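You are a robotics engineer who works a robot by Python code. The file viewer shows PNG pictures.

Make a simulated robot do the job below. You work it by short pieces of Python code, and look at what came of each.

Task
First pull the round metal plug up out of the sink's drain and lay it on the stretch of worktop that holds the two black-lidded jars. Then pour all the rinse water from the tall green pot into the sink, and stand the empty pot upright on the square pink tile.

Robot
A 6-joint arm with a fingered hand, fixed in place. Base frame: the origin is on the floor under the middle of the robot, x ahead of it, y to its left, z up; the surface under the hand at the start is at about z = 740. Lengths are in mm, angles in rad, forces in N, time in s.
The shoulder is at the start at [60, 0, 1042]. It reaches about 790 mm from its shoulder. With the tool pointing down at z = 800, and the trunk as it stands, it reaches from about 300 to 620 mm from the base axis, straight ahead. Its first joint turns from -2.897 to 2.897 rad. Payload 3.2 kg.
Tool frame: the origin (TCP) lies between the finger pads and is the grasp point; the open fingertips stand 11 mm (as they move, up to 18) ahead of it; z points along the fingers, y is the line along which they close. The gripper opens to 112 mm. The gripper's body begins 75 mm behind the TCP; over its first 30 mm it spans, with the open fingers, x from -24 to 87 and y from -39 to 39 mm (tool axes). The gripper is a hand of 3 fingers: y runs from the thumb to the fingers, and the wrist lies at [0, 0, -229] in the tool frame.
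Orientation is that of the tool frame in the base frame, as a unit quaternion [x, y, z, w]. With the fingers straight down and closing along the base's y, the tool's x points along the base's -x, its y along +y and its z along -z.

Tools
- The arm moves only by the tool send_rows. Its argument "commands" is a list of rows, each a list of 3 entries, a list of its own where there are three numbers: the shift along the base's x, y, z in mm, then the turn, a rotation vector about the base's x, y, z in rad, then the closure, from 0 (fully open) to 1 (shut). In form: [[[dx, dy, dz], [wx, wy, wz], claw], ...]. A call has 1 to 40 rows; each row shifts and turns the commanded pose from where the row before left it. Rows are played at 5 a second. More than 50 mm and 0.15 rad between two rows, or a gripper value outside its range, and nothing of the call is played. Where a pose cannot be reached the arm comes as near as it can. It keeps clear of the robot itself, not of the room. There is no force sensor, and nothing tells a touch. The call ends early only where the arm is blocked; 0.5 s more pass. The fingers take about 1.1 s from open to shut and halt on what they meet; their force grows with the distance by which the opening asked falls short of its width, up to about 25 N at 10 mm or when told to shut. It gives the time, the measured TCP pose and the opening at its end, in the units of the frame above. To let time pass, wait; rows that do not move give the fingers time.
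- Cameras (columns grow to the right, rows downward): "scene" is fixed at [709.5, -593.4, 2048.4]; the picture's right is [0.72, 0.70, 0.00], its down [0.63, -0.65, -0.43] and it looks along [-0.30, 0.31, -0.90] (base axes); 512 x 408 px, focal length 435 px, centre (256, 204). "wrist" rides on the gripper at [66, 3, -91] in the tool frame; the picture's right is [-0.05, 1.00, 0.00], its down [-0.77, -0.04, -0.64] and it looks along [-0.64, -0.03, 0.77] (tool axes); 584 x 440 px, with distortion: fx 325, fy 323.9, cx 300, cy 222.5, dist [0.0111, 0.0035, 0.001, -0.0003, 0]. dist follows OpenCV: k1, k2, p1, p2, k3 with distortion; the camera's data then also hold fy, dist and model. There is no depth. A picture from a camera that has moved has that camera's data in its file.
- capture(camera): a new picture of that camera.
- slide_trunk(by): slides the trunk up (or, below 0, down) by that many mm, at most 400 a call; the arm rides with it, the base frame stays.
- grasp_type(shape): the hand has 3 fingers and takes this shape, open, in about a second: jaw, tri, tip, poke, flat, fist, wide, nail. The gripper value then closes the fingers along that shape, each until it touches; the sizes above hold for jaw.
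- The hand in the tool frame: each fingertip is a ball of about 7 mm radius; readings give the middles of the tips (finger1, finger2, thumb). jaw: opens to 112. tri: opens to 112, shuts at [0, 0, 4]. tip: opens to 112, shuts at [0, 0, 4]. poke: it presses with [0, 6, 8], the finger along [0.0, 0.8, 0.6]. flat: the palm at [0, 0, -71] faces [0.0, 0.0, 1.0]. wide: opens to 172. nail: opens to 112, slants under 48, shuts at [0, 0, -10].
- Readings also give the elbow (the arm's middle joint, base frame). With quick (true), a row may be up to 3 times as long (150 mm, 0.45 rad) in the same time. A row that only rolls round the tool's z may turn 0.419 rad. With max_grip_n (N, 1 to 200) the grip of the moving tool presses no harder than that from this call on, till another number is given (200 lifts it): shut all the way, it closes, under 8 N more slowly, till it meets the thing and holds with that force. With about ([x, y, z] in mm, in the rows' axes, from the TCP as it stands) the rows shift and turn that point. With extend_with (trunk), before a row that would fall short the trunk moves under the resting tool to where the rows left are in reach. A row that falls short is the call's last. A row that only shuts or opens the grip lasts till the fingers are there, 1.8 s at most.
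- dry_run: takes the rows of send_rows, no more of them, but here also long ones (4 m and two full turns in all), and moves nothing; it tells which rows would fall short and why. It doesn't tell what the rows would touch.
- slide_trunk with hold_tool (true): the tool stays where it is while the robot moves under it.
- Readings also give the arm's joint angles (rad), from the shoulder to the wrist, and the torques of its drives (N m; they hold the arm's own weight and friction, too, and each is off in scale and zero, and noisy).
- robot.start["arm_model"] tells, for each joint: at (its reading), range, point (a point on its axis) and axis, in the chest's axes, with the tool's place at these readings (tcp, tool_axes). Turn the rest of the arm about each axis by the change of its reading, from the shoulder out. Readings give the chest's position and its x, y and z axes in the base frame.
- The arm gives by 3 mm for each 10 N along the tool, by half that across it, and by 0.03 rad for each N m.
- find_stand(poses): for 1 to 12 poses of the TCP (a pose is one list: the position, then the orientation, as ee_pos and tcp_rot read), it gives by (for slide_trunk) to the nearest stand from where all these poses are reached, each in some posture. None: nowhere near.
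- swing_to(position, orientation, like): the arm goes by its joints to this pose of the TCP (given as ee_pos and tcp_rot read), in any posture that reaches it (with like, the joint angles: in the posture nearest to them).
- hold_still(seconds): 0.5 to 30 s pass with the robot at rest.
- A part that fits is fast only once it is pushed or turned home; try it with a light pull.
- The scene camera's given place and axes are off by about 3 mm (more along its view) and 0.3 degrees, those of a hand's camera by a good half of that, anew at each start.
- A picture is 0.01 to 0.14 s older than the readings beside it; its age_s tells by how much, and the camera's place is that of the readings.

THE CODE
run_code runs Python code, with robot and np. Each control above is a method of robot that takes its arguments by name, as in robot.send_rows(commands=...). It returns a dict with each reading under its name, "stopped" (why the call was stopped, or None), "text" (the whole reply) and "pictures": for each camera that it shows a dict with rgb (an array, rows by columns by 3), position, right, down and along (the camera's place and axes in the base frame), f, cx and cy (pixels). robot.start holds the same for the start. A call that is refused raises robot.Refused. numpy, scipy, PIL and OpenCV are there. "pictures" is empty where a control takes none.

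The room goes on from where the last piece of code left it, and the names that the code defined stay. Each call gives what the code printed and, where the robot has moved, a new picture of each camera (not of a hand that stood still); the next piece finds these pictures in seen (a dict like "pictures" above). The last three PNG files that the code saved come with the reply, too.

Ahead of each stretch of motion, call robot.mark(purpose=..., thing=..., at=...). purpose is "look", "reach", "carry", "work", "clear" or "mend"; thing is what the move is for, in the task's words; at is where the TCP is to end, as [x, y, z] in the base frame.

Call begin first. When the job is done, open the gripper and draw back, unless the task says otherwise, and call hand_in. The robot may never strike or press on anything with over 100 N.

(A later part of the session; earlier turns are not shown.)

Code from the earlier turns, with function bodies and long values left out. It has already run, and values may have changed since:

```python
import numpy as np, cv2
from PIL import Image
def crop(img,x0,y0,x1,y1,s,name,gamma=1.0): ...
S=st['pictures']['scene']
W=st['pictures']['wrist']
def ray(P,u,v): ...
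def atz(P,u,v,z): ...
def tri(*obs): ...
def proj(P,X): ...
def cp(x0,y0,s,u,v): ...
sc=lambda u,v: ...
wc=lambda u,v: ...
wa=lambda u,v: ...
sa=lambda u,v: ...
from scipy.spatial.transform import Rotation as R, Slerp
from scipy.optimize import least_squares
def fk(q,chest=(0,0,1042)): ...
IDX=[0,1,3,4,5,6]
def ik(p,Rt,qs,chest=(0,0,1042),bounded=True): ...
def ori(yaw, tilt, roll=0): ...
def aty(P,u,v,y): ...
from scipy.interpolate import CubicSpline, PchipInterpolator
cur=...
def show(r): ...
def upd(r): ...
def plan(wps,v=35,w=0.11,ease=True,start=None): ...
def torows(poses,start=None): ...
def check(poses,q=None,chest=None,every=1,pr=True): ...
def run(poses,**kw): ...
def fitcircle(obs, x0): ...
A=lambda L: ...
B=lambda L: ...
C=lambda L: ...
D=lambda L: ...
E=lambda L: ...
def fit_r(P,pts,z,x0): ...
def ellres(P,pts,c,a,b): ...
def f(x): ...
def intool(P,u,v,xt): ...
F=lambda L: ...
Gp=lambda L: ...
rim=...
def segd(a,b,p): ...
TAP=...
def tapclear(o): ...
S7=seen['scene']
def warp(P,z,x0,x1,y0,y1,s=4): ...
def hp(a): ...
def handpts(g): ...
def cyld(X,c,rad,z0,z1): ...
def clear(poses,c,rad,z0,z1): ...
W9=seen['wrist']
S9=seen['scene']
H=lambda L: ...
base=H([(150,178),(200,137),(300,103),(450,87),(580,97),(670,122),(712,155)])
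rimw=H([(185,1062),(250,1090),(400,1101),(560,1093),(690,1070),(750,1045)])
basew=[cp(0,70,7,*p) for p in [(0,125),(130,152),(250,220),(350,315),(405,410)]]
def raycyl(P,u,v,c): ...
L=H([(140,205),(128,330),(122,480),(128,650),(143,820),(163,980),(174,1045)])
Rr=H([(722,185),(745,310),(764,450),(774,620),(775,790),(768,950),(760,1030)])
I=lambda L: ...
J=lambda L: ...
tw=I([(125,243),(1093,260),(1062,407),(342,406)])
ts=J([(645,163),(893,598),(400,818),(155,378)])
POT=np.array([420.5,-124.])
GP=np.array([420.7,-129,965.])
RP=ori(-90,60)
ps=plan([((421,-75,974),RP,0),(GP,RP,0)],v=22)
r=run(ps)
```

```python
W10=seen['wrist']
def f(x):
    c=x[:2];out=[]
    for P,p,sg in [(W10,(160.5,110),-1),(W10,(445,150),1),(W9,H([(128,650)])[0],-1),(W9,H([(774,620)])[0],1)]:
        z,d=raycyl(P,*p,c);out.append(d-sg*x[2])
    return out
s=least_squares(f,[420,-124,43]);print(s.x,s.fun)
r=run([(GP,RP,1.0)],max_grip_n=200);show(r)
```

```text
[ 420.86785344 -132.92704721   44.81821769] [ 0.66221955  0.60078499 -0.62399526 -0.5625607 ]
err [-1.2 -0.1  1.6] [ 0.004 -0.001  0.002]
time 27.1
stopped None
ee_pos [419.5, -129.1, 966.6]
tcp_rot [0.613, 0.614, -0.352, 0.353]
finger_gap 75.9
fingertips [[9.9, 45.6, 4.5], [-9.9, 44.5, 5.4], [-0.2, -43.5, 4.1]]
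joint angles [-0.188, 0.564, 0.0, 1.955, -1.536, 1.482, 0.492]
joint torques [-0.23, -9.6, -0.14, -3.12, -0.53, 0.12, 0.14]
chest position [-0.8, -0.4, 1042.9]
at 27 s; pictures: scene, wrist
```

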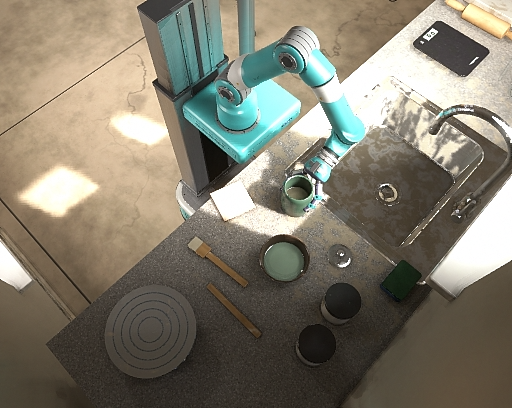

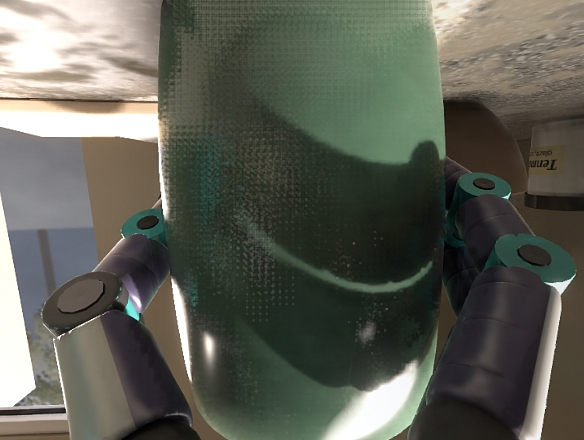

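```python
W11=seen['wrist'];M11=(cur['mp'].copy(),cur['mR'].copy())
PC=np.array([420.2,-123.5])
def totool(X): return RP.T@(np.array(X,float)-(GP+[-1.2,-0.1,1.6]))
LIP=totool([PC[0]+39,PC[1],1023]);BASE=totool([PC[0],PC[1],910])
POTP=np.array([totool([PC[0]+rr*np.cos(a),PC[1]+rr*np.sin(a),z]) for z,rr in [(910,38),(940,42),(970,43.5),(1000,42),(1023,39)] for a in np.arange(0,6.28,.393)])
def sinkd(X):
    # distance to worktop with the basin cut out
    ins=np.minimum(np.minimum(X[:,0]-362,712-X[:,0]),np.minimum(X[:,1]+26,428-X[:,1]))
    up=X[:,2]-np.where((X[:,1]>-70),914,910)
    d=np.where(ins>0,np.where(up>0,np.hypot(ins,up),np.minimum(ins,X[:,2]-740)),up)
    return np.where(X[:,0]<232,np.hypot(232-X[:,0],np.maximum(up,0)),d)
def report(poses,q=None,every=2):
    o=check(poses,q=q,pr=False);tc=tapclear(o);qp=o[0][0]
    for i,((p,Rm,g),(q,e)) in enumerate(zip(poses,o)):
        H_=handpts(0.3);X=H_[:,:3]@Rm.T+p;pts=fk(q,cur['chest'])[2]
        fa=np.array([pts[3]+(pts[5]-pts[3])*t for t in np.linspace(0,1,8)])
        PP=POTP@Rm.T+p;a=Rm@RP.T@[0,0,1]
        if i%every==0 or i==len(poses)-1 or e>.5:
            print(i,'tcp',p.round(),'tilt',round(np.degrees(np.arccos(np.clip(a[2],-1,1)))),'lip',(p+Rm@LIP).round(),'q',q[IDX].round(2),'dq',round(abs(q-qp).max(),2),'e',round(e),'hand',round((sinkd(X)-H_[:,3]).min()),'arm',round(sinkd(fa).min()-45),'pot',round(sinkd(PP).min()),'tap',tc[i],round(min(np.linalg.norm(PP-t,axis=1).min() for t in TAP)),'wr',pts[5].round())
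        qp=q
    return o
def pourpose(th,psi,lip):
    f_=np.array([np.cos(np.radians(psi)),np.sin(np.radians(psi)),0])
    Rm=R.from_rotvec(-np.radians(th)*f_).as_matrix()@ori(psi,60)
    return (np.array(lip,float)-Rm@LIP,Rm,1.0)
for nm,keys in dict(A=[(0,-50,(535,80,1005)),(30,-45,(555,120,950)),(55,-40,(570,145,910)),(90,-35,(580,155,895)),(122,-30,(585,160,905))],
                    B=[(0,-45,(545,80,1005)),(30,-35,(565,120,950)),(55,-28,(580,145,915)),(90,-22,(590,155,905)),(122,-18,(595,160,925))]).items():
    k=np.array([[a,b,*c] for a,b,c in keys],float);sp=PchipInterpolator(k[:,0],k[:,1:])
    print(nm);report([pourpose(t,sp(t)[0],sp(t)[1:]) for t in np.linspace(0,122,13)],every=1)
```

```text
A
0 tcp [508.  50. 949.] tilt 0 lip [ 535.   80. 1005.] q [-0.56  0.64  1.9  -1.71  1.26  0.53] dq 0.0 e 0 hand 48 arm 105 pot 40 tap 189.0 164 wr [ 381.  202. 1063.]
1 tcp [509.  58. 937.] tilt 10 lip [542.  95. 986.] q [-0.58  0.72  1.8  -1.66  1.34  0.3 ] dq 0.23 e 0 hand 44 arm 94 pot 44 tap 186.0 165 wr [ 393.  220. 1050.]
2 tcp [511.  65. 928.] tilt 20 lip [549. 108. 967.] q [-0.6   0.8   1.7  -1.64  1.43  0.07] dq 0.23 e 0 hand 42 arm 83 pot 46 tap 184.0 169 wr [ 404.  237. 1035.]
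3 tcp [515.  72. 921.] tilt 30 lip [555. 121. 949.] q [-0.62  0.88  1.6  -1.65  1.54 -0.17] dq 0.23 e 0 hand 42 arm 73 pot 47 tap 184.0 176 wr [ 416.  253. 1019.]
4 tcp [521.  80. 913.] tilt 41 lip [562. 133. 930.] q [-0.63  0.98  1.48 -1.69  1.65 -0.39] dq 0.23 e 0 hand 45 arm 62 pot 50 tap 188.0 178 wr [ 426.  269. 1000.]
5 tcp [527.  87. 909.] tilt 51 lip [568. 142. 914.] q [-0.65  1.06  1.37 -1.75  1.76 -0.63] dq 0.23 e 0 hand 40 arm 55 pot 53 tap 192.0 170 wr [435. 283. 981.]
6 tcp [533.  91. 913.] tilt 61 lip [572. 147. 906.] q [-0.65  1.13  1.27 -1.83  1.87 -0.86] dq 0.24 e 0 hand 37 arm 52 pot 54 tap 193.0 161 wr [443. 293. 969.]
7 tcp [540.  95. 919.] tilt 71 lip [575. 151. 900.] q [-0.66  1.19  1.18 -1.93  1.98 -1.1 ] dq 0.24 e 0 hand 36 arm 46 pot 57 tap 192.0 152 wr [449. 302. 956.]
8 tcp [546. 100. 927.] tilt 81 lip [578. 153. 896.] q [-0.66  1.25  1.1  -2.05  2.09 -1.34] dq 0.24 e 0 hand 36 arm 41 pot 62 tap 190.0 146 wr [453. 308. 944.]
9 tcp [553. 107. 936.] tilt 92 lip [580. 155. 895.] q [-0.67  1.3   1.04 -2.18  2.17 -1.58] dq 0.23 e 0 hand 36 arm 34 pot 70 tap 185.0 140 wr [456. 314. 933.]
10 tcp [561. 115. 947.] tilt 102 lip [582. 157. 896.] q [-0.67  1.34  0.99 -2.31  2.23 -1.79] dq 0.22 e 0 hand 35 arm 26 pot 80 tap 177.0 135 wr [457. 317. 923.]
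11 tcp [569. 124. 957.] tilt 112 lip [584. 159. 899.] q [-0.68  1.36  0.97 -2.43  2.27 -1.98] dq 0.19 e 0 hand 34 arm 20 pot 90 tap 166.0 125 wr [456. 318. 915.]
12 tcp [576. 134. 969.] tilt 122 lip [585. 160. 905.] q [-0.68  1.37  0.98 -2.54  2.29 -2.15] dq 0.17 e 0 hand 31 arm 15 pot 86 tap 153.0 111 wr [453. 317. 908.]
B
0 tcp [521.  48. 949.] tilt 0 lip [ 545.   80. 1005.] q [-0.53  0.63  1.93 -1.78  1.18  0.57] dq 0.0 e 0 hand 44 arm 105 pot 37 tap 188.0 161 wr [ 381.  188. 1063.]
1 tcp [524.  54. 936.] tilt 10 lip [552.  95. 985.] q [-0.55  0.69  1.87 -1.76  1.22  0.36] dq 0.21 e 0 hand 45 arm 92 pot 39 tap 187.0 163 wr [ 389.  201. 1049.]
2 tcp [528.  60. 927.] tilt 20 lip [559. 108. 966.] q [-0.57  0.76  1.8  -1.76  1.29  0.15] dq 0.21 e 0 hand 49 arm 80 pot 38 tap 186.0 169 wr [ 397.  213. 1034.]
3 tcp [534.  66. 921.] tilt 30 lip [565. 121. 949.] q [-0.58  0.83  1.73 -1.77  1.36 -0.06] dq 0.21 e 0 hand 52 arm 69 pot 38 tap 186.0 175 wr [ 405.  227. 1019.]
4 tcp [542.  73. 915.] tilt 41 lip [572. 133. 932.] q [-0.6   0.9   1.64 -1.81  1.45 -0.26] dq 0.21 e 0 hand 41 arm 56 pot 39 tap 188.0 175 wr [ 412.  240. 1002.]
5 tcp [550.  80. 913.] tilt 51 lip [578. 142. 918.] q [-0.61  0.98  1.56 -1.86  1.54 -0.47] dq 0.21 e 0 hand 32 arm 47 pot 42 tap 190.0 166 wr [419. 253. 985.]
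6 tcp [556.  84. 920.] tilt 61 lip [582. 147. 912.] q [-0.62  1.02  1.5  -1.93  1.63 -0.68] dq 0.21 e 0 hand 27 arm 42 pot 45 tap 188.0 155 wr [425. 262. 975.]
7 tcp [563.  88. 928.] tilt 71 lip [585. 151. 908.] q [-0.63  1.07  1.44 -2.01  1.73 -0.88] dq 0.2 e 0 hand 24 arm 39 pot 50 tap 186.0 144 wr [429. 270. 965.]
8 tcp [569.  94. 936.] tilt 81 lip [588. 153. 906.] q [-0.64  1.12  1.38 -2.1   1.82 -1.08] dq 0.2 e 0 hand 20 arm 35 pot 58 tap 182.0 136 wr [432. 276. 954.]
9 tcp [575. 102. 946.] tilt 92 lip [590. 155. 905.] q [-0.65  1.16  1.34 -2.21  1.91 -1.28] dq 0.2 e 0 hand 17 arm 30 pot 67 tap 176.0 131 wr [433. 281. 943.]
10 tcp [581. 111. 958.] tilt 102 lip [592. 157. 908.] q [-0.65  1.18  1.31 -2.32  1.98 -1.48] dq 0.2 e 0 hand 15 arm 25 pot 78 tap 166.0 124 wr [434. 285. 935.]
11 tcp [587. 121. 973.] tilt 112 lip [594. 159. 915.] q [-0.65  1.2   1.29 -2.44  2.05 -1.67] dq 0.19 e 0 hand 14 arm 22 pot 85 tap 152.0 112 wr [434. 287. 930.]
12 tcp [592. 133. 989.] tilt 122 lip [595. 160. 925.] q [-0.65  1.2   1.3  -2.57  2.1  -1.85] dq 0.18 e 0 hand 13 arm 20 pot 85 tap 135.0 93 wr [434. 286. 928.]
at 27 s; pictures: none, as the robot has not moved
```

```python
keys=[(0,-50,(535,88,1030)),(30,-45,(555,120,966)),(55,-40,(568,142,924)),(90,-35,(578,152,909)),(122,-32,(583,156,922))]
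k=np.array([[a,b,*c] for a,b,c in keys],float);psp=PchipInterpolator(k[:,0],k[:,1:])
PP_=lambda t:pourpose(t,psp(t)[0],psp(t)[1:])
p0=PP_(0)
ps=plan([(GP+[1,3,22],RP,1.0),((440,-75,1003),ori(-80,60),1.0),((480,5,995),ori(-62,60),1.0),p0],v=18,w=0.07)
report(ps,every=3)
robot.mark(purpose='carry',thing='tall green pot',at=p0[0].tolist())
r=run(ps);show(r)
```

```text
0 tcp [ 421. -129.  972.] tilt 0 lip [ 461. -123. 1029.] q [-0.19  0.56  1.94 -1.54  1.5   0.47] dq 0.0 e 0 hand 26 arm 137 pot 6 tap 214.0 335 wr [ 421.   69. 1087.]
3 tcp [ 430. -101. 1000.] tilt 0 lip [ 469.  -91. 1056.] q [-0.27  0.48  1.94 -1.54  1.53  0.39] dq 0.05 e 0 hand 62 arm 161 pot 29 tap 205.0 302 wr [ 411.   96. 1114.]
6 tcp [ 452.  -49. 1002.] tilt 0 lip [ 488.  -33. 1058.] q [-0.4   0.49  1.93 -1.56  1.5   0.37] dq 0.04 e 0 hand 70 arm 161 pot 31 tap 197.0 246 wr [ 398.  141. 1116.]
9 tcp [476.  -2. 996.] tilt 0 lip [ 509.   20. 1053.] q [-0.49  0.51  1.9  -1.59  1.43  0.37] dq 0.03 e 0 hand 69 arm 153 pot 26 tap 192.0 197 wr [ 388.  175. 1111.]
12 tcp [500.  42. 982.] tilt 0 lip [ 528.   70. 1038.] q [-0.56  0.57  1.88 -1.64  1.34  0.41] dq 0.03 e 0 hand 63 arm 138 pot 37 tap 179.0 155 wr [ 382.  202. 1096.]
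14 tcp [508.  58. 974.] tilt 0 lip [ 535.   88. 1030.] q [-0.58  0.59  1.87 -1.67  1.3   0.43] dq 0.01 e 0 hand 60 arm 130 pot 51 tap 175.0 144 wr [ 381.  210. 1088.]
err [-0.7 -0.1  0.5] [-0.004 -0.002 -0.001]
time 30.4
stopped None
ee_pos [507.5, 58.1, 974.1]
tcp_rot [0.366, 0.784, -0.213, 0.455]
finger_gap 75.3
fingertips [[10.8, 45.8, 4.6], [-9.9, 44.5, 5.4], [0.1, -43.6, 3.3]]
joint angles [-0.581, 0.585, 0.0, 1.874, -1.669, 1.302, 0.429]
joint torques [0.37, -12.23, -0.2, -4.33, -1.16, 0.62, 0.21]
chest position [-0.3, -0.2, 1042.9]
at 30 s; pictures: scene, wrist
```

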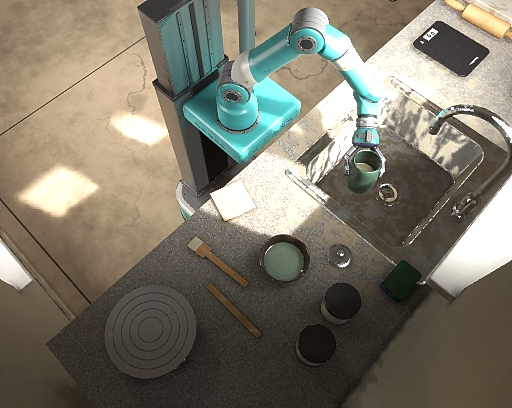

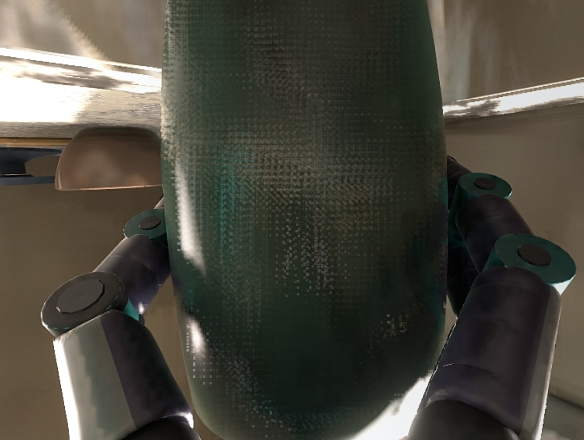

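```python
W12=seen['wrist']
ths=np.cumsum([2,4,5,5.5,5.5,5.5,5,5,4,3.5]+[3]*18+[4,4,4,4,3,2.5,1.5])
print(len(ths),ths[-1])
ps=[PP_(min(t,122)) for t in ths]
rows=torows(ps);print(robot.dry_run(commands=rows)['text'])
report(ps,every=6)
robot.mark(purpose='work',thing='rinse water from the tall green pot',at=ps[-1][0].tolist())
r=run(ps+[ps[-1]]*5);show(r)
```

```text
35 122.0
every row is in reach
fingertips at the last pose, as now bent (base frame): [[554.0, 102.0, 954.0], [571.0, 110.0, 945.0], [587.0, 147.0, 1024.0]]
0 tcp [508.  59. 970.] tilt 2 lip [ 536.   90. 1025.] q [-0.58  0.61  1.85 -1.66  1.31  0.39] dq 0.0 e 0 hand 58 arm 127 pot 51 tap 175.0 144 wr [ 383.  213. 1085.]
6 tcp [516.  73. 935.] tilt 32 lip [556. 122. 961.] q [-0.62  0.86  1.58 -1.66  1.57 -0.24] dq 0.11 e 0 hand 45 arm 85 pot 47 tap 174.0 164 wr [ 418.  256. 1031.]
12 tcp [527.  85. 924.] tilt 54 lip [568. 142. 925.] q [-0.65  1.04  1.37 -1.77  1.79 -0.71] dq 0.07 e 0 hand 47 arm 62 pot 51 tap 183.0 159 wr [436. 284. 991.]
18 tcp [538.  92. 934.] tilt 72 lip [574. 148. 914.] q [-0.66  1.15  1.23 -1.94  1.99 -1.12] dq 0.07 e 0 hand 41 arm 55 pot 56 tap 181.0 141 wr [447. 299. 969.]
24 tcp [550. 103. 949.] tilt 90 lip [578. 152. 909.] q [-0.67  1.24  1.1  -2.16  2.16 -1.53] dq 0.07 e 0 hand 38 arm 44 pot 68 tap 175.0 129 wr [454. 310. 949.]
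30 tcp [566. 120. 972.] tilt 111 lip [582. 155. 915.] q [-0.67  1.32  1.01 -2.42  2.29 -1.99] dq 0.08 e 0 hand 36 arm 32 pot 97 tap 154.0 115 wr [457. 317. 931.]
34 tcp [574. 130. 986.] tilt 122 lip [583. 156. 922.] q [-0.67  1.33  0.99 -2.55  2.33 -2.2 ] dq 0.03 e 0 hand 35 arm 28 pot 94 tap 139.0 98 wr [457. 317. 925.]
err [-0.4  0.3  1.7] [-0.002  0.001  0.001]
time 38.4
stopped None
ee_pos [573.2, 130.6, 987.3]
tcp_rot [0.305, -0.523, 0.795, -0.024]
finger_gap 73.9
fingertips [[10.2, 46.3, 4.7], [-10.0, 44.9, 4.4], [0.5, -41.6, 2.7]]
joint angles [-0.675, 1.323, 0.0, 1.004, -2.55, 2.33, -2.201]
joint torques [0.05, -15.79, -0.16, -4.26, -1.2, -0.14, 0.1]
chest position [-0.4, -0.2, 1042.9]
at 38 s; pictures: scene, wrist
```

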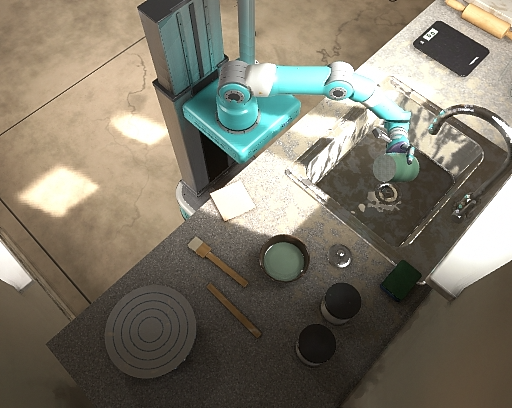

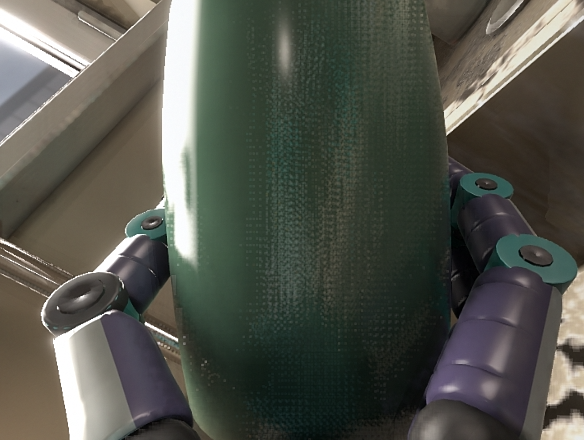

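```python
S13=seen['scene'];W13=seen['wrist']
crop(S13['rgb'],340,120,450,240,9,'a.png',0.8)
```

```text
at 38 s; pictures: a.png
```

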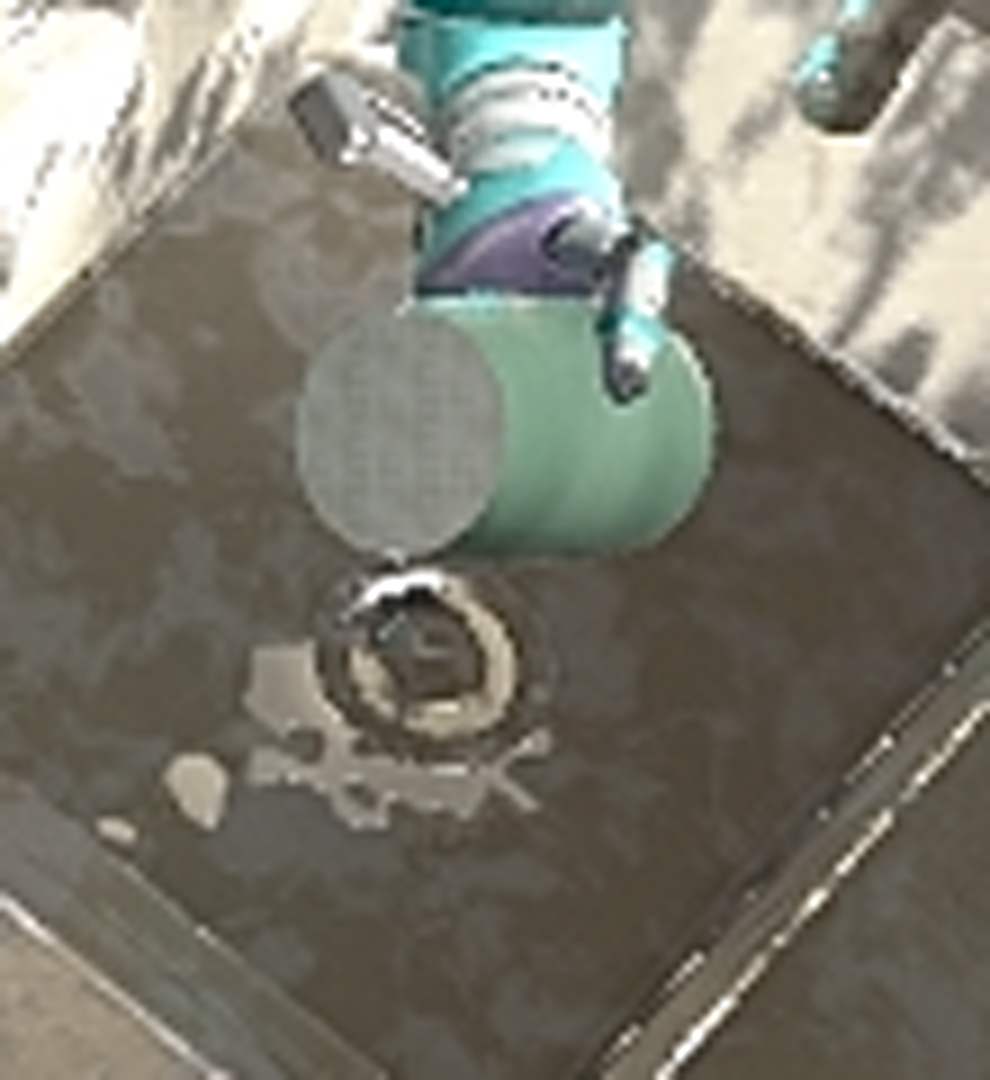

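```python
TILE=np.array([279.5,-243.])
psi=-104;fT=np.array([np.cos(np.radians(psi)),np.sin(np.radians(psi)),0]);RT=ori(psi,60)
PT_=np.array([*TILE,974.5])+5.5*fT
def tilted(th,ps_): return pourpose(th,ps_,(0,0,0))[1]
wps=[((558,112,982),tilted(90,-36),1.),((535,88,984),tilted(52,-43),1.),((503,45,995),tilted(15,-55),1.),((462,-20,1005),ori(-68,60),1.),((375,-140,1008),ori(-88,60),1.),(PT_+[6,9,27],ori(-103,60),1.),(PT_+[0,0,17],RT,1.)]
ps=plan(wps,v=30,w=0.125)
print(len(ps));report(ps,every=4)
print(robot.dry_run(commands=torows(ps[:40]))['text'])
r=robot.hold_still(seconds=1.0)
robot.mark(purpose='carry',thing='empty green pot',at=PT_.tolist())
r=run(ps);show(r)
```

```text
31
0 tcp [573. 129. 985.] tilt 120 lip [584. 157. 923.] q [-0.68  1.33  0.98 -2.53  2.32 -2.17] dq 0.0 e 0 hand 37 arm 30 pot 95 tap 140.0 99 wr [458. 319. 928.]
4 tcp [560. 114. 982.] tilt 94 lip [587. 161. 938.] q [-0.67  1.24  0.99 -2.25  2.24 -1.76] dq 0.12 e 0 hand 59 arm 65 pot 92 tap 140.0 96 wr [465. 322. 974.]
8 tcp [545.  99. 983.] tilt 67 lip [584. 154. 968.] q [-0.65  1.07  1.14 -1.95  2.06 -1.22] dq 0.14 e 0 hand 87 arm 104 pot 77 tap 132.0 98 wr [ 461.  307. 1026.]
12 tcp [527.  78. 986.] tilt 40 lip [ 571.  128. 1003.] q [-0.62  0.87  1.38 -1.71  1.81 -0.63] dq 0.14 e 0 hand 79 arm 132 pot 62 tap 131.0 119 wr [ 444.  274. 1070.]
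16 tcp [502.  43. 995.] tilt 14 lip [ 542.   78. 1040.] q [-0.56  0.64  1.68 -1.58  1.55 -0.02] dq 0.15 e 0 hand 78 arm 154 pot 42 tap 154.0 142 wr [ 413.  223. 1106.]
20 tcp [ 442.  -49. 1006.] tilt 0 lip [ 479.  -32. 1063.] q [-0.41  0.44  1.99 -1.57  1.48  0.39] dq 0.05 e 0 hand 69 arm 163 pot 36 tap 210.0 250 wr [ 384.  140. 1121.]
24 tcp [ 373. -142. 1008.] tilt 0 lip [ 413. -135. 1064.] q [-0.18  0.33  2.16 -1.56  1.47  0.47] dq 0.06 e 0 hand 60 arm 163 pot 41 tap 261.0 364 wr [ 367.   56. 1122.]
28 tcp [ 293. -228. 1003.] tilt 0 lip [ 333. -230. 1060.] q [ 0.12  0.25  2.33 -1.61  1.38  0.57] dq 0.08 e 0 hand 59 arm 159 pot 37 tap 346.0 478 wr [ 331.  -34. 1118.]
30 tcp [ 278. -248.  992.] tilt 0 lip [ 318. -253. 1048.] q [ 0.21  0.28  2.35 -1.64  1.34  0.63] dq 0.04 e 0 hand 47 arm 147 pot 25 tap 366.0 505 wr [ 326.  -56. 1106.]
every row is in reach
fingertips at the last pose, as now bent (base frame): [[323.0, -258.0, 982.0], [319.0, -267.0, 999.0], [236.0, -241.0, 991.0]]
err [-0.4  0.3  2.6] [0.004 0.002 0.004]
time 46.0
stopped None
ee_pos [277.8, -248.0, 994.1]
tcp_rot [0.682, 0.536, -0.393, 0.307]
finger_gap 71.4
fingertips [[10.3, 46.0, 4.3], [-9.9, 42.9, 4.3], [0.9, -43.1, 2.4]]
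joint angles [0.204, 0.272, 0.0, 2.349, -1.639, 1.34, 0.613]
joint torques [-0.47, -6.92, -0.04, -3.69, -0.74, 0.86, 0.14]
chest position [-0.6, -0.5, 1042.9]
at 46 s; pictures: scene, wrist
```

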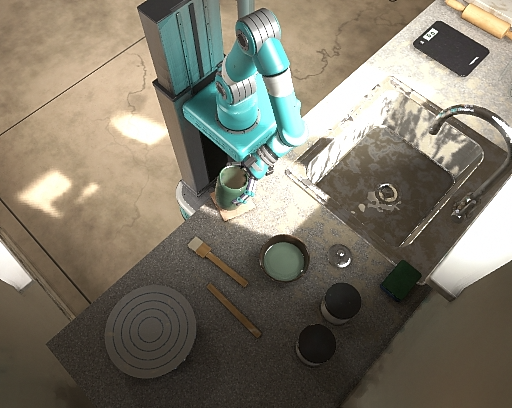

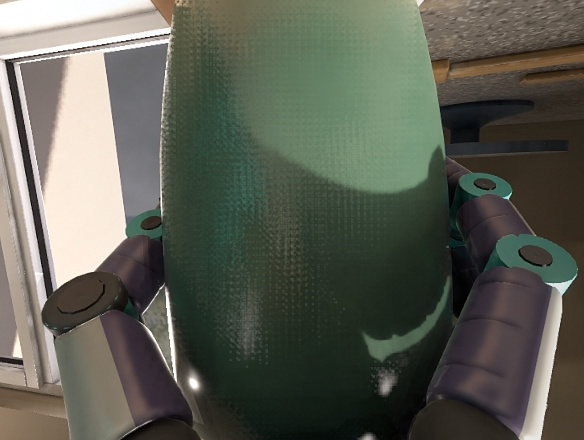

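```python
S14=seen['scene'];W14=seen['wrist']
crop(S14['rgb'],200,145,280,230,13,'a.png',0.7)
im=np.hstack([W11['rgb'][:,130:480],W12['rgb'][:,130:480],W14['rgb'][:,130:480]]).astype(float)/255
Image.fromarray(cv2.resize((im**0.6*255).astype(np.uint8),None,fx=1.6,fy=1.6,interpolation=cv2.INTER_CUBIC)).save('b.png')
crop(W14['rgb'],120,0,480,440,2.6,'c.png',0.6)
```

```text
at 46 s; pictures: a.png, b.png, c.png
```

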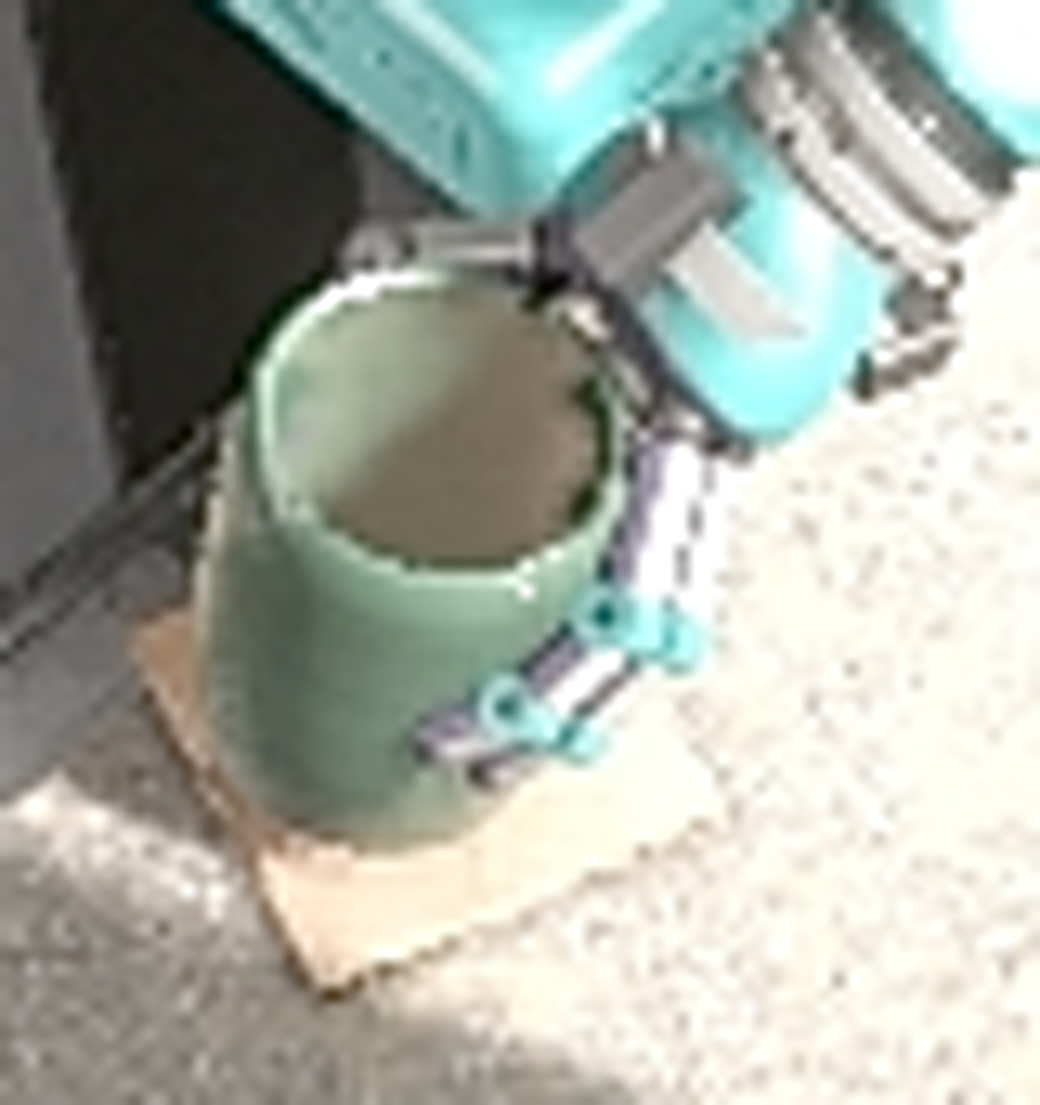

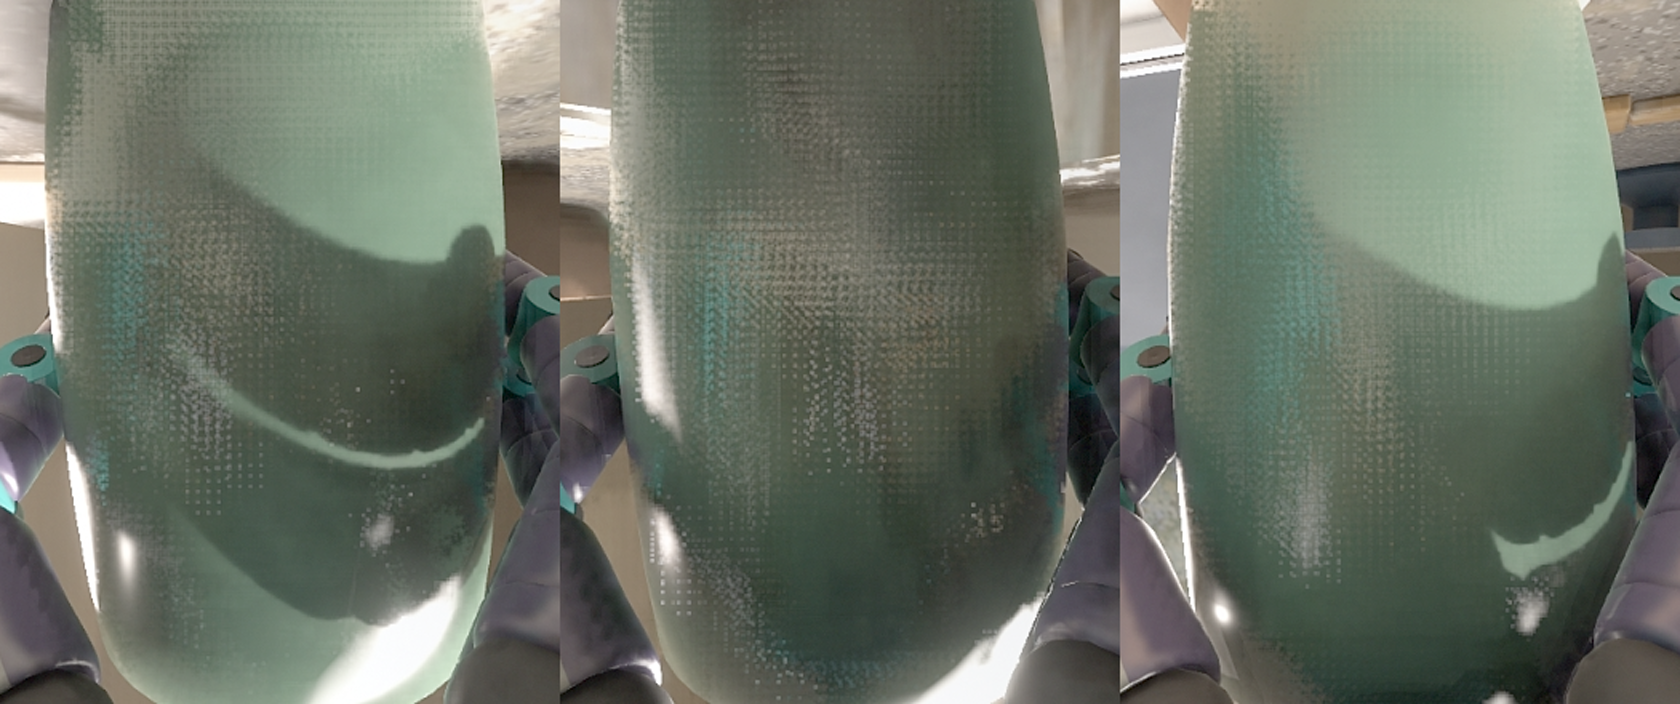

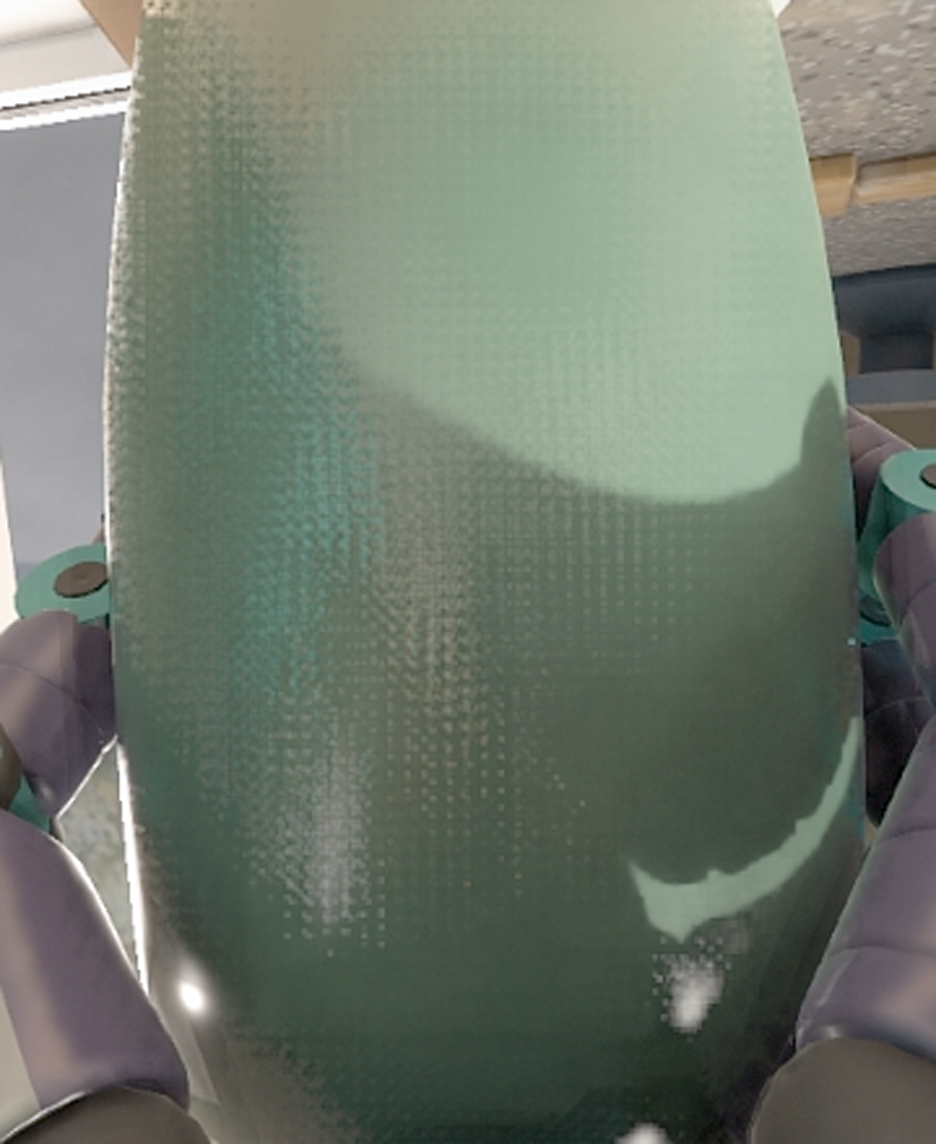

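```python
prof=PchipInterpolator([0,2,17,35.6,57,79.5,101,111,113],[37.2,37.7,40.2,42.3,43.15,42.8,41.5,40.3,39.3])
hs=np.linspace(0,113,114);rs=prof(hs)
def silres(P,pts,b,a):
    out=[]
    for u,v in pts:
        o,d=ray(P,u,v)
        t=(hs-(o-b)@a)/(d@a) if abs(d@a)>0.25 else None
        if t is not None:
            X=o+t[:,None]*d-b-hs[:,None]*a;out.append((np.linalg.norm(X,axis=1)-rs).min())
        else:
            t0=(b+50*a-o)@d;tt=np.linspace(t0-70,t0+70,561);X=o+tt[:,None]*d-b;h=X@a
            rr=np.linalg.norm(X-h[:,None]*a,axis=1);out.append((rr-prof(np.clip(h,0,113))).min())
    return out
def rimres(P,pts,b,a,h,r0):
    out=[]
    for u,v in pts:
        o,d=ray(P,u,v);c=b+h*a;X=o+d*((c-o)@a)/(d@a);out.append(np.linalg.norm(X-c)-r0)
    return out
Kc=lambda L:[cp(120,0,2.6,*p) for p in L];Lc=lambda L:[cp(200,145,13,*p) for p in L]
sil14=Kc([(143,10),(128,110),(112,240),(104,400),(107,550),(117,720),(135,920),(773,10),(800,120),(825,250),(845,400),(857,540),(862,700),(864,820)])
Mc=lambda L,k:[(130+(u-560*k)/1.6,v/1.6) for u,v in L]
sil11=Mc([(51,10),(46,100),(46,200),(53,310),(66,440),(86,590),(487,10),(496,100),(502,200),(505,300),(501,450),(488,580)],0)
def fitpose(sil,Pw,rimp,Ps,basep,x0,off):
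    def f(x):
        b=x[:3];a=np.array([x[3],x[4],1]);a/=np.linalg.norm(a)
        return np.r_[np.array(silres(Pw,sil,b,a))*2,np.array(rimres(Ps,rimp,b-off,a,113,38.2))*.6,np.array(silres(Ps,basep,b-off,a))*.6]
    s=least_squares(f,x0,x_scale=[1,1,1,.01,.01],diff_step=None);return s.x,s.fun
off=np.array([0.5,5.,0])
x,fun=fitpose(sil11,W11,rim,S,Gp([(460,1035),(330,1000),(590,1010)]),[420,-124,910,0,0],off);print(x.round(3),fun.round(1))
rim14=Lc([(252,390),(290,305),(400,270),(520,285),(625,440),(600,530),(480,582),(370,565),(280,495)])
base14=Lc([(380,850),(270,820),(205,700),(460,835),(195,600)])
x,fun=fitpose(sil14,W14,rim14,S14,base14,[279,-250,938,0,0],off);print(x.round(3),fun.round(1))
# wrist only
def f(x):
    b=x[:3];a=np.array([x[3],x[4],1]);a/=np.linalg.norm(a);return silres(W14,sil14,b,a)
s=least_squares(f,x,x_scale=[1,1,1,.01,.01]);print(s.x.round(3),s.fun.round(1))
def f(x):
    b=x[:3];a=np.array([x[3],x[4],1]);a/=np.linalg.norm(a);return silres(W11,sil11,b,a)
s=least_squares(f,[420,-124,910,0,0],x_scale=[1,1,1,.01,.01]);print(s.x.round(3),s.fun.round(1))
```

```text
[ 4.20831e+02 -1.24148e+02  9.09263e+02 -4.00000e-03 -1.10000e-02] [ 0.6  0.3 -0.4 -1.1 -0.6  1.1  0.6  0.  -0.9 -0.5  0.4  0.5  0.3  0.1
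 -0.7 -0.   0.5 -0.5 -0.4 -0.1 -0.  -0.3  0.4 -0.2 -0.6  0.4 -0.3]
[ 2.79692e+02 -2.50369e+02  9.37997e+02  5.20000e-02  1.56000e-01] [ 0.7 -0.   0.3  0.2 -0.3 -0.3 -0.2  0.4  0.4  0.3  0.3  0.4  0.3  0.3
  0.5  1.8 -0.   0.2 -0.8  0.4 -0.5 -0.7 -0.3 -0.6  1.5  1.5 -1.4  1.6]
[ 2.79501e+02 -2.51038e+02  9.36428e+02  5.60000e-02  1.64000e-01] [ 0.  -0.1  0.1  0.1 -0.1 -0.1  0.  -0.   0.  -0.   0.   0.1 -0.  -0. ]
[ 4.20788e+02 -1.28428e+02  9.01393e+02 -2.00000e-03  5.30000e-02] [ 0.2  0.1 -0.1 -0.4 -0.4  0.4  0.3 -0.1 -0.3 -0.1  0.   0.1]
at 46 s; pictures: none, as the robot has not moved
```

```python
b=np.array([279.6,-250.6,937.5]);a=np.array([0.053,0.158,1]);a/=np.linalg.norm(a)
bt=cur['mR'].T@(b-cur['mp']);at_=cur['mR'].T@a
ax=np.cross(a,[0,0,1]);Rfix=R.from_rotvec(ax/np.linalg.norm(ax)*np.arccos(a[2])).as_matrix()
RN=Rfix@cur['mR']
def tcpfor(base): return np.array(base,float)-RN@bt
P_hi=tcpfor([279.5,-242,928]);P_lo=tcpfor([279.5,-242,916.5])
print(P_hi,P_lo,RN[:,2])
ps=plan([(P_hi,RN,1.),(P_lo,RN,1.)],v=5,w=0.045)
check(ps,every=3)
robot.mark(purpose='carry',thing='empty green pot',at=P_lo.tolist())
r=run(ps);show(r)
print('base',cur['mp']+cur['mR']@bt,cur['mR']@at_)
```

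```text
[ 274.73282069 -248.24555341  984.14113522] [ 274.73282069 -248.24555341  972.64113522] [-0.17668599 -0.74957979 -0.6378967 ]
0 [ 278. -248.  991.] [ 0.21  0.27  2.35 -1.63  1.33  0.62] dq 0.01 e 0.0 elb [ 170.  -24. 1318.] wr [ 325.  -58. 1108.]
3 [ 275. -248.  987.] [ 0.26  0.22  2.35 -1.54  1.21  0.56] dq 0.04 e 0.0 elb [ 153.  -26. 1324.] wr [ 318.  -70. 1124.]
6 [ 275. -248.  978.] [ 0.29  0.21  2.35 -1.5   1.15  0.56] dq 0.02 e 0.0 elb [ 152.  -28. 1325.] wr [ 315.  -77. 1124.]
8 [ 275. -248.  973.] [ 0.29  0.23  2.36 -1.51  1.14  0.59] dq 0.01 e 0.0 elb [ 156.  -29. 1323.] wr [ 315.  -77. 1119.]
err [-0.5  0.7  2.3] [ 0.001 -0.005  0.004]
time 48.1
stopped None
ee_pos [274.2, -247.5, 974.9]
tcp_rot [0.713, 0.557, -0.329, 0.268]
finger_gap 71.4
fingertips [[10.3, 46.0, 4.3], [-9.9, 42.9, 4.3], [0.9, -43.1, 2.4]]
joint angles [0.291, 0.215, 0.0, 2.36, -1.506, 1.133, 0.576]
joint torques [-0.23, -5.15, -0.08, -2.54, 0.17, 0.03, 0.13]
chest position [-0.8, -0.5, 1043.1]
base [ 279.21411194 -241.18673796  918.78795669] [-4.81337161e-03 -8.91688394e-04  9.99988018e-01]
at 48 s; pictures: scene, wrist
```

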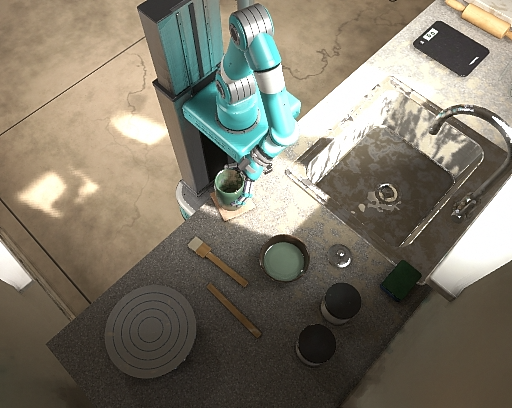

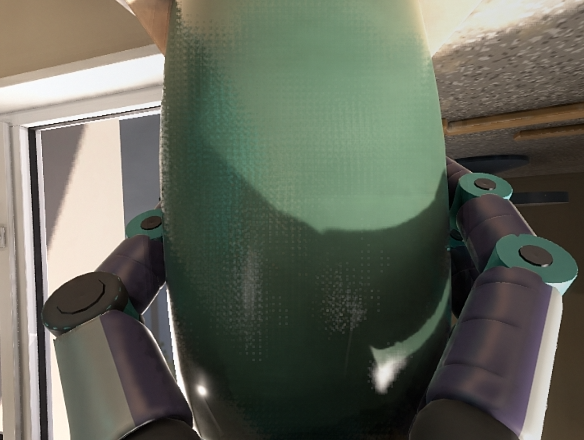

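```python
S15=seen['scene'];W15=seen['wrist']
im=cv2.resize((((S15['rgb'][145:230,200:280]/255.)**0.7)*255).astype(np.uint8),None,fx=13,fy=13,interpolation=cv2.INTER_CUBIC)
for h,rr in [(0,37.5),(113,39)]:
    for t in np.arange(0,6.28,.3):
        u,v=proj(S15,np.array([279.2+rr*np.cos(t),-241.2+rr*np.sin(t),918+h])-off)[0]
        cv2.circle(im,(int((u-200)*13),int((v-145)*13)),3,(255,0,0),-1)
Image.fromarray(im).save('a.png')
RET=P_lo-RN[:,2]*0+np.array([26,105,75])
back=plan([(P_lo-RN[:,2]*45,RN,0),(P_lo+[28,112,70],RN,0),(P_lo+[60,170,120],RN,0)],v=28,start=(P_lo,RN,0))
print(clear(back,[279.2,-241.2],43.5,918,1031));check(back,every=3)
```

```text
[  1.   8.  15.  28.  46.  67.  91. 113. 129. 137.]
0 [ 276. -242.  979.] [ 0.26  0.21  2.35 -1.49  1.16  0.56] dq 0.03 e 0.0 elb [ 151.  -26. 1325.] wr [ 317.  -70. 1125.]
3 [ 290. -182. 1019.] [ 0.04  0.12  2.27 -1.35  1.42  0.38] dq 0.1 e 0.0 elb [ 128.   -3. 1333.] wr [ 331.  -11. 1165.]
6 [ 311. -116. 1057.] [-0.19  0.12  2.1  -1.32  1.73  0.23] dq 0.11 e 0.0 elb [ 127.   12. 1333.] wr [ 352.   55. 1203.]
9 [ 335.  -78. 1093.] [-0.29  0.17  1.89 -1.38  1.97  0.06] dq 0.04 e 0.0 elb [ 138.   23. 1329.] wr [ 375.   93. 1239.]
at 48 s; pictures: a.png
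```

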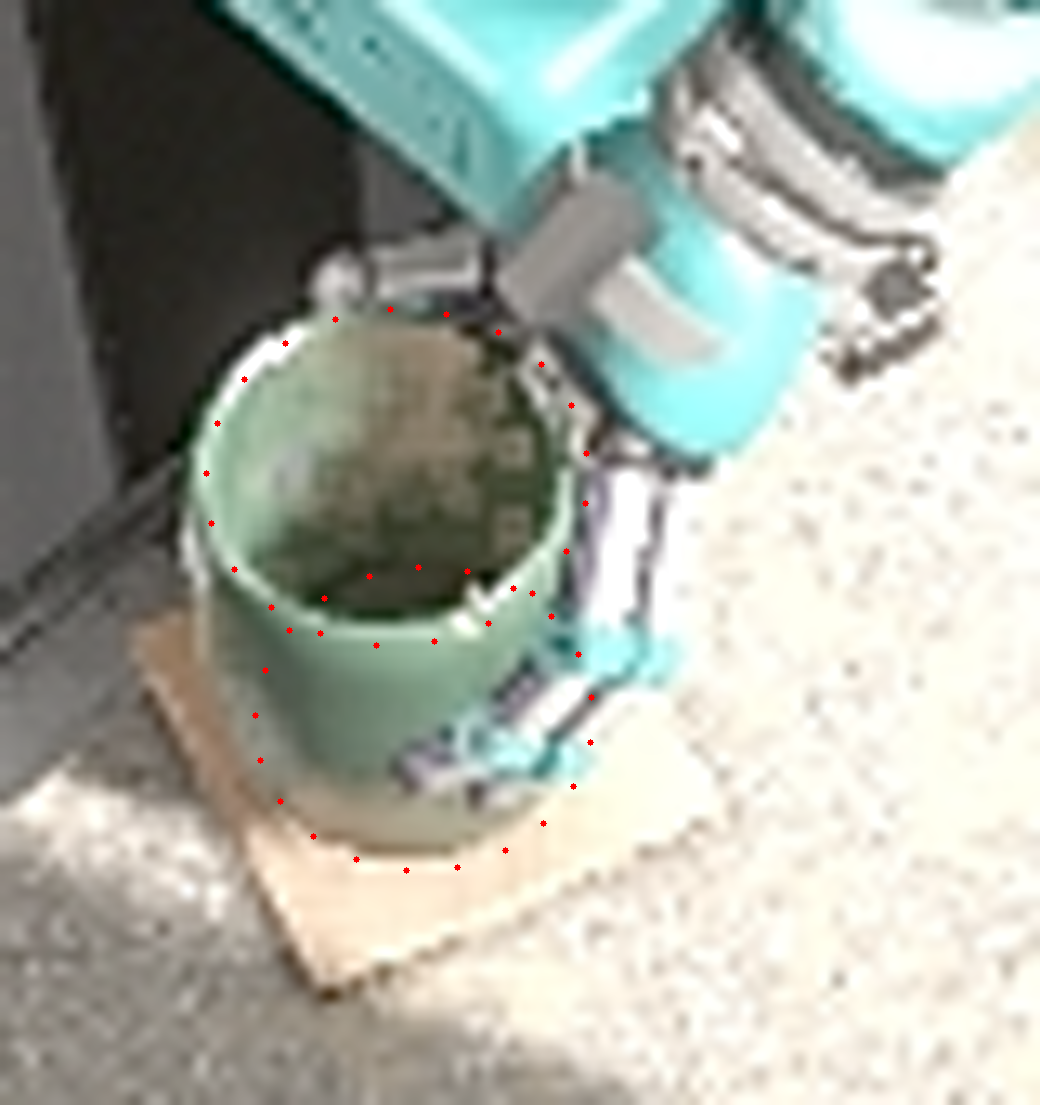

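```python
back=plan([(P_lo+[9,38,24],RN,0),(P_lo+[28,112,66],RN,0),(P_lo+[45,155,90],RN,0)],v=26,start=(P_lo,RN,0))
robot.mark(purpose='clear',thing='empty green pot',at=back[-1][0].tolist())
r=run([(P_lo,RN,0.0)]);show(r)
if r['finger_gap']>105:
    r=run(back);show(r)
```

```text
err [0.4 1.2 1.7] [ 0.001 -0.005  0.004]
time 49.5
stopped None
ee_pos [275.1, -247.0, 974.3]
tcp_rot [0.713, 0.557, -0.329, 0.268]
finger_gap 112.0
fingertips [[9.6, 62.6, 4.9], [-10.1, 62.5, 4.1], [-0.5, -63.8, 4.0]]
joint angles [0.291, 0.218, 0.0, 2.361, -1.508, 1.133, 0.579]
joint torques [0.07, -5.52, -0.05, -2.82, -0.32, 0.41, 0.15]
chest position [-0.7, -0.3, 1042.9]
err [-1.2  1.6  2.2] [ 0.001 -0.005  0.004]
time 51.9
stopped None
ee_pos [318.5, -91.6, 1064.8]
tcp_rot [0.713, 0.557, -0.329, 0.268]
finger_gap 112.0
fingertips [[9.6, 62.6, 4.9], [-10.1, 62.5, 4.1], [-0.5, -63.8, 4.0]]
joint angles [-0.26, 0.136, 0.0, 2.035, -1.321, 1.819, 0.199]
joint torques [0.43, -5.27, -0.01, -3.94, -0.49, 0.19, 0.08]
chest position [-0.7, -0.3, 1042.9]
at 52 s; pictures: scene, wrist
```

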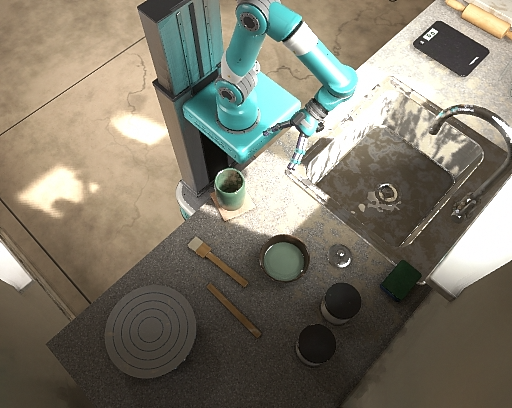

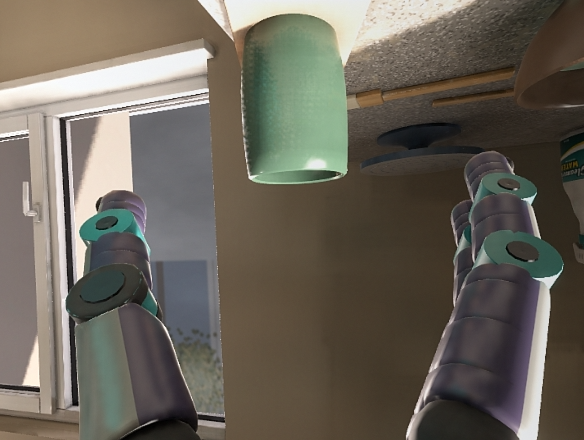

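```python
SE=seen['scene']
crop(SE['rgb'],200,155,270,230,14,'a.png',0.6)
im=np.hstack([S['rgb'][130:390,170:470],SE['rgb'][130:390,170:470]])/255.
Image.fromarray(cv2.resize((im**0.7*255).astype(np.uint8),None,fx=3,fy=3,interpolation=cv2.INTER_CUBIC)).save('b.png')
d=np.abs(cv2.GaussianBlur(S['rgb'].astype(float),(0,0),1)-cv2.GaussianBlur(SE['rgb'].astype(float),(0,0),1)).max(2)
Image.fromarray(cv2.resize(np.clip(d*5,0,255).astype(np.uint8),None,fx=2.2,fy=2.2)).save('c.png')
```

```text
at 52 s; pictures: a.png, b.png, c.png
```

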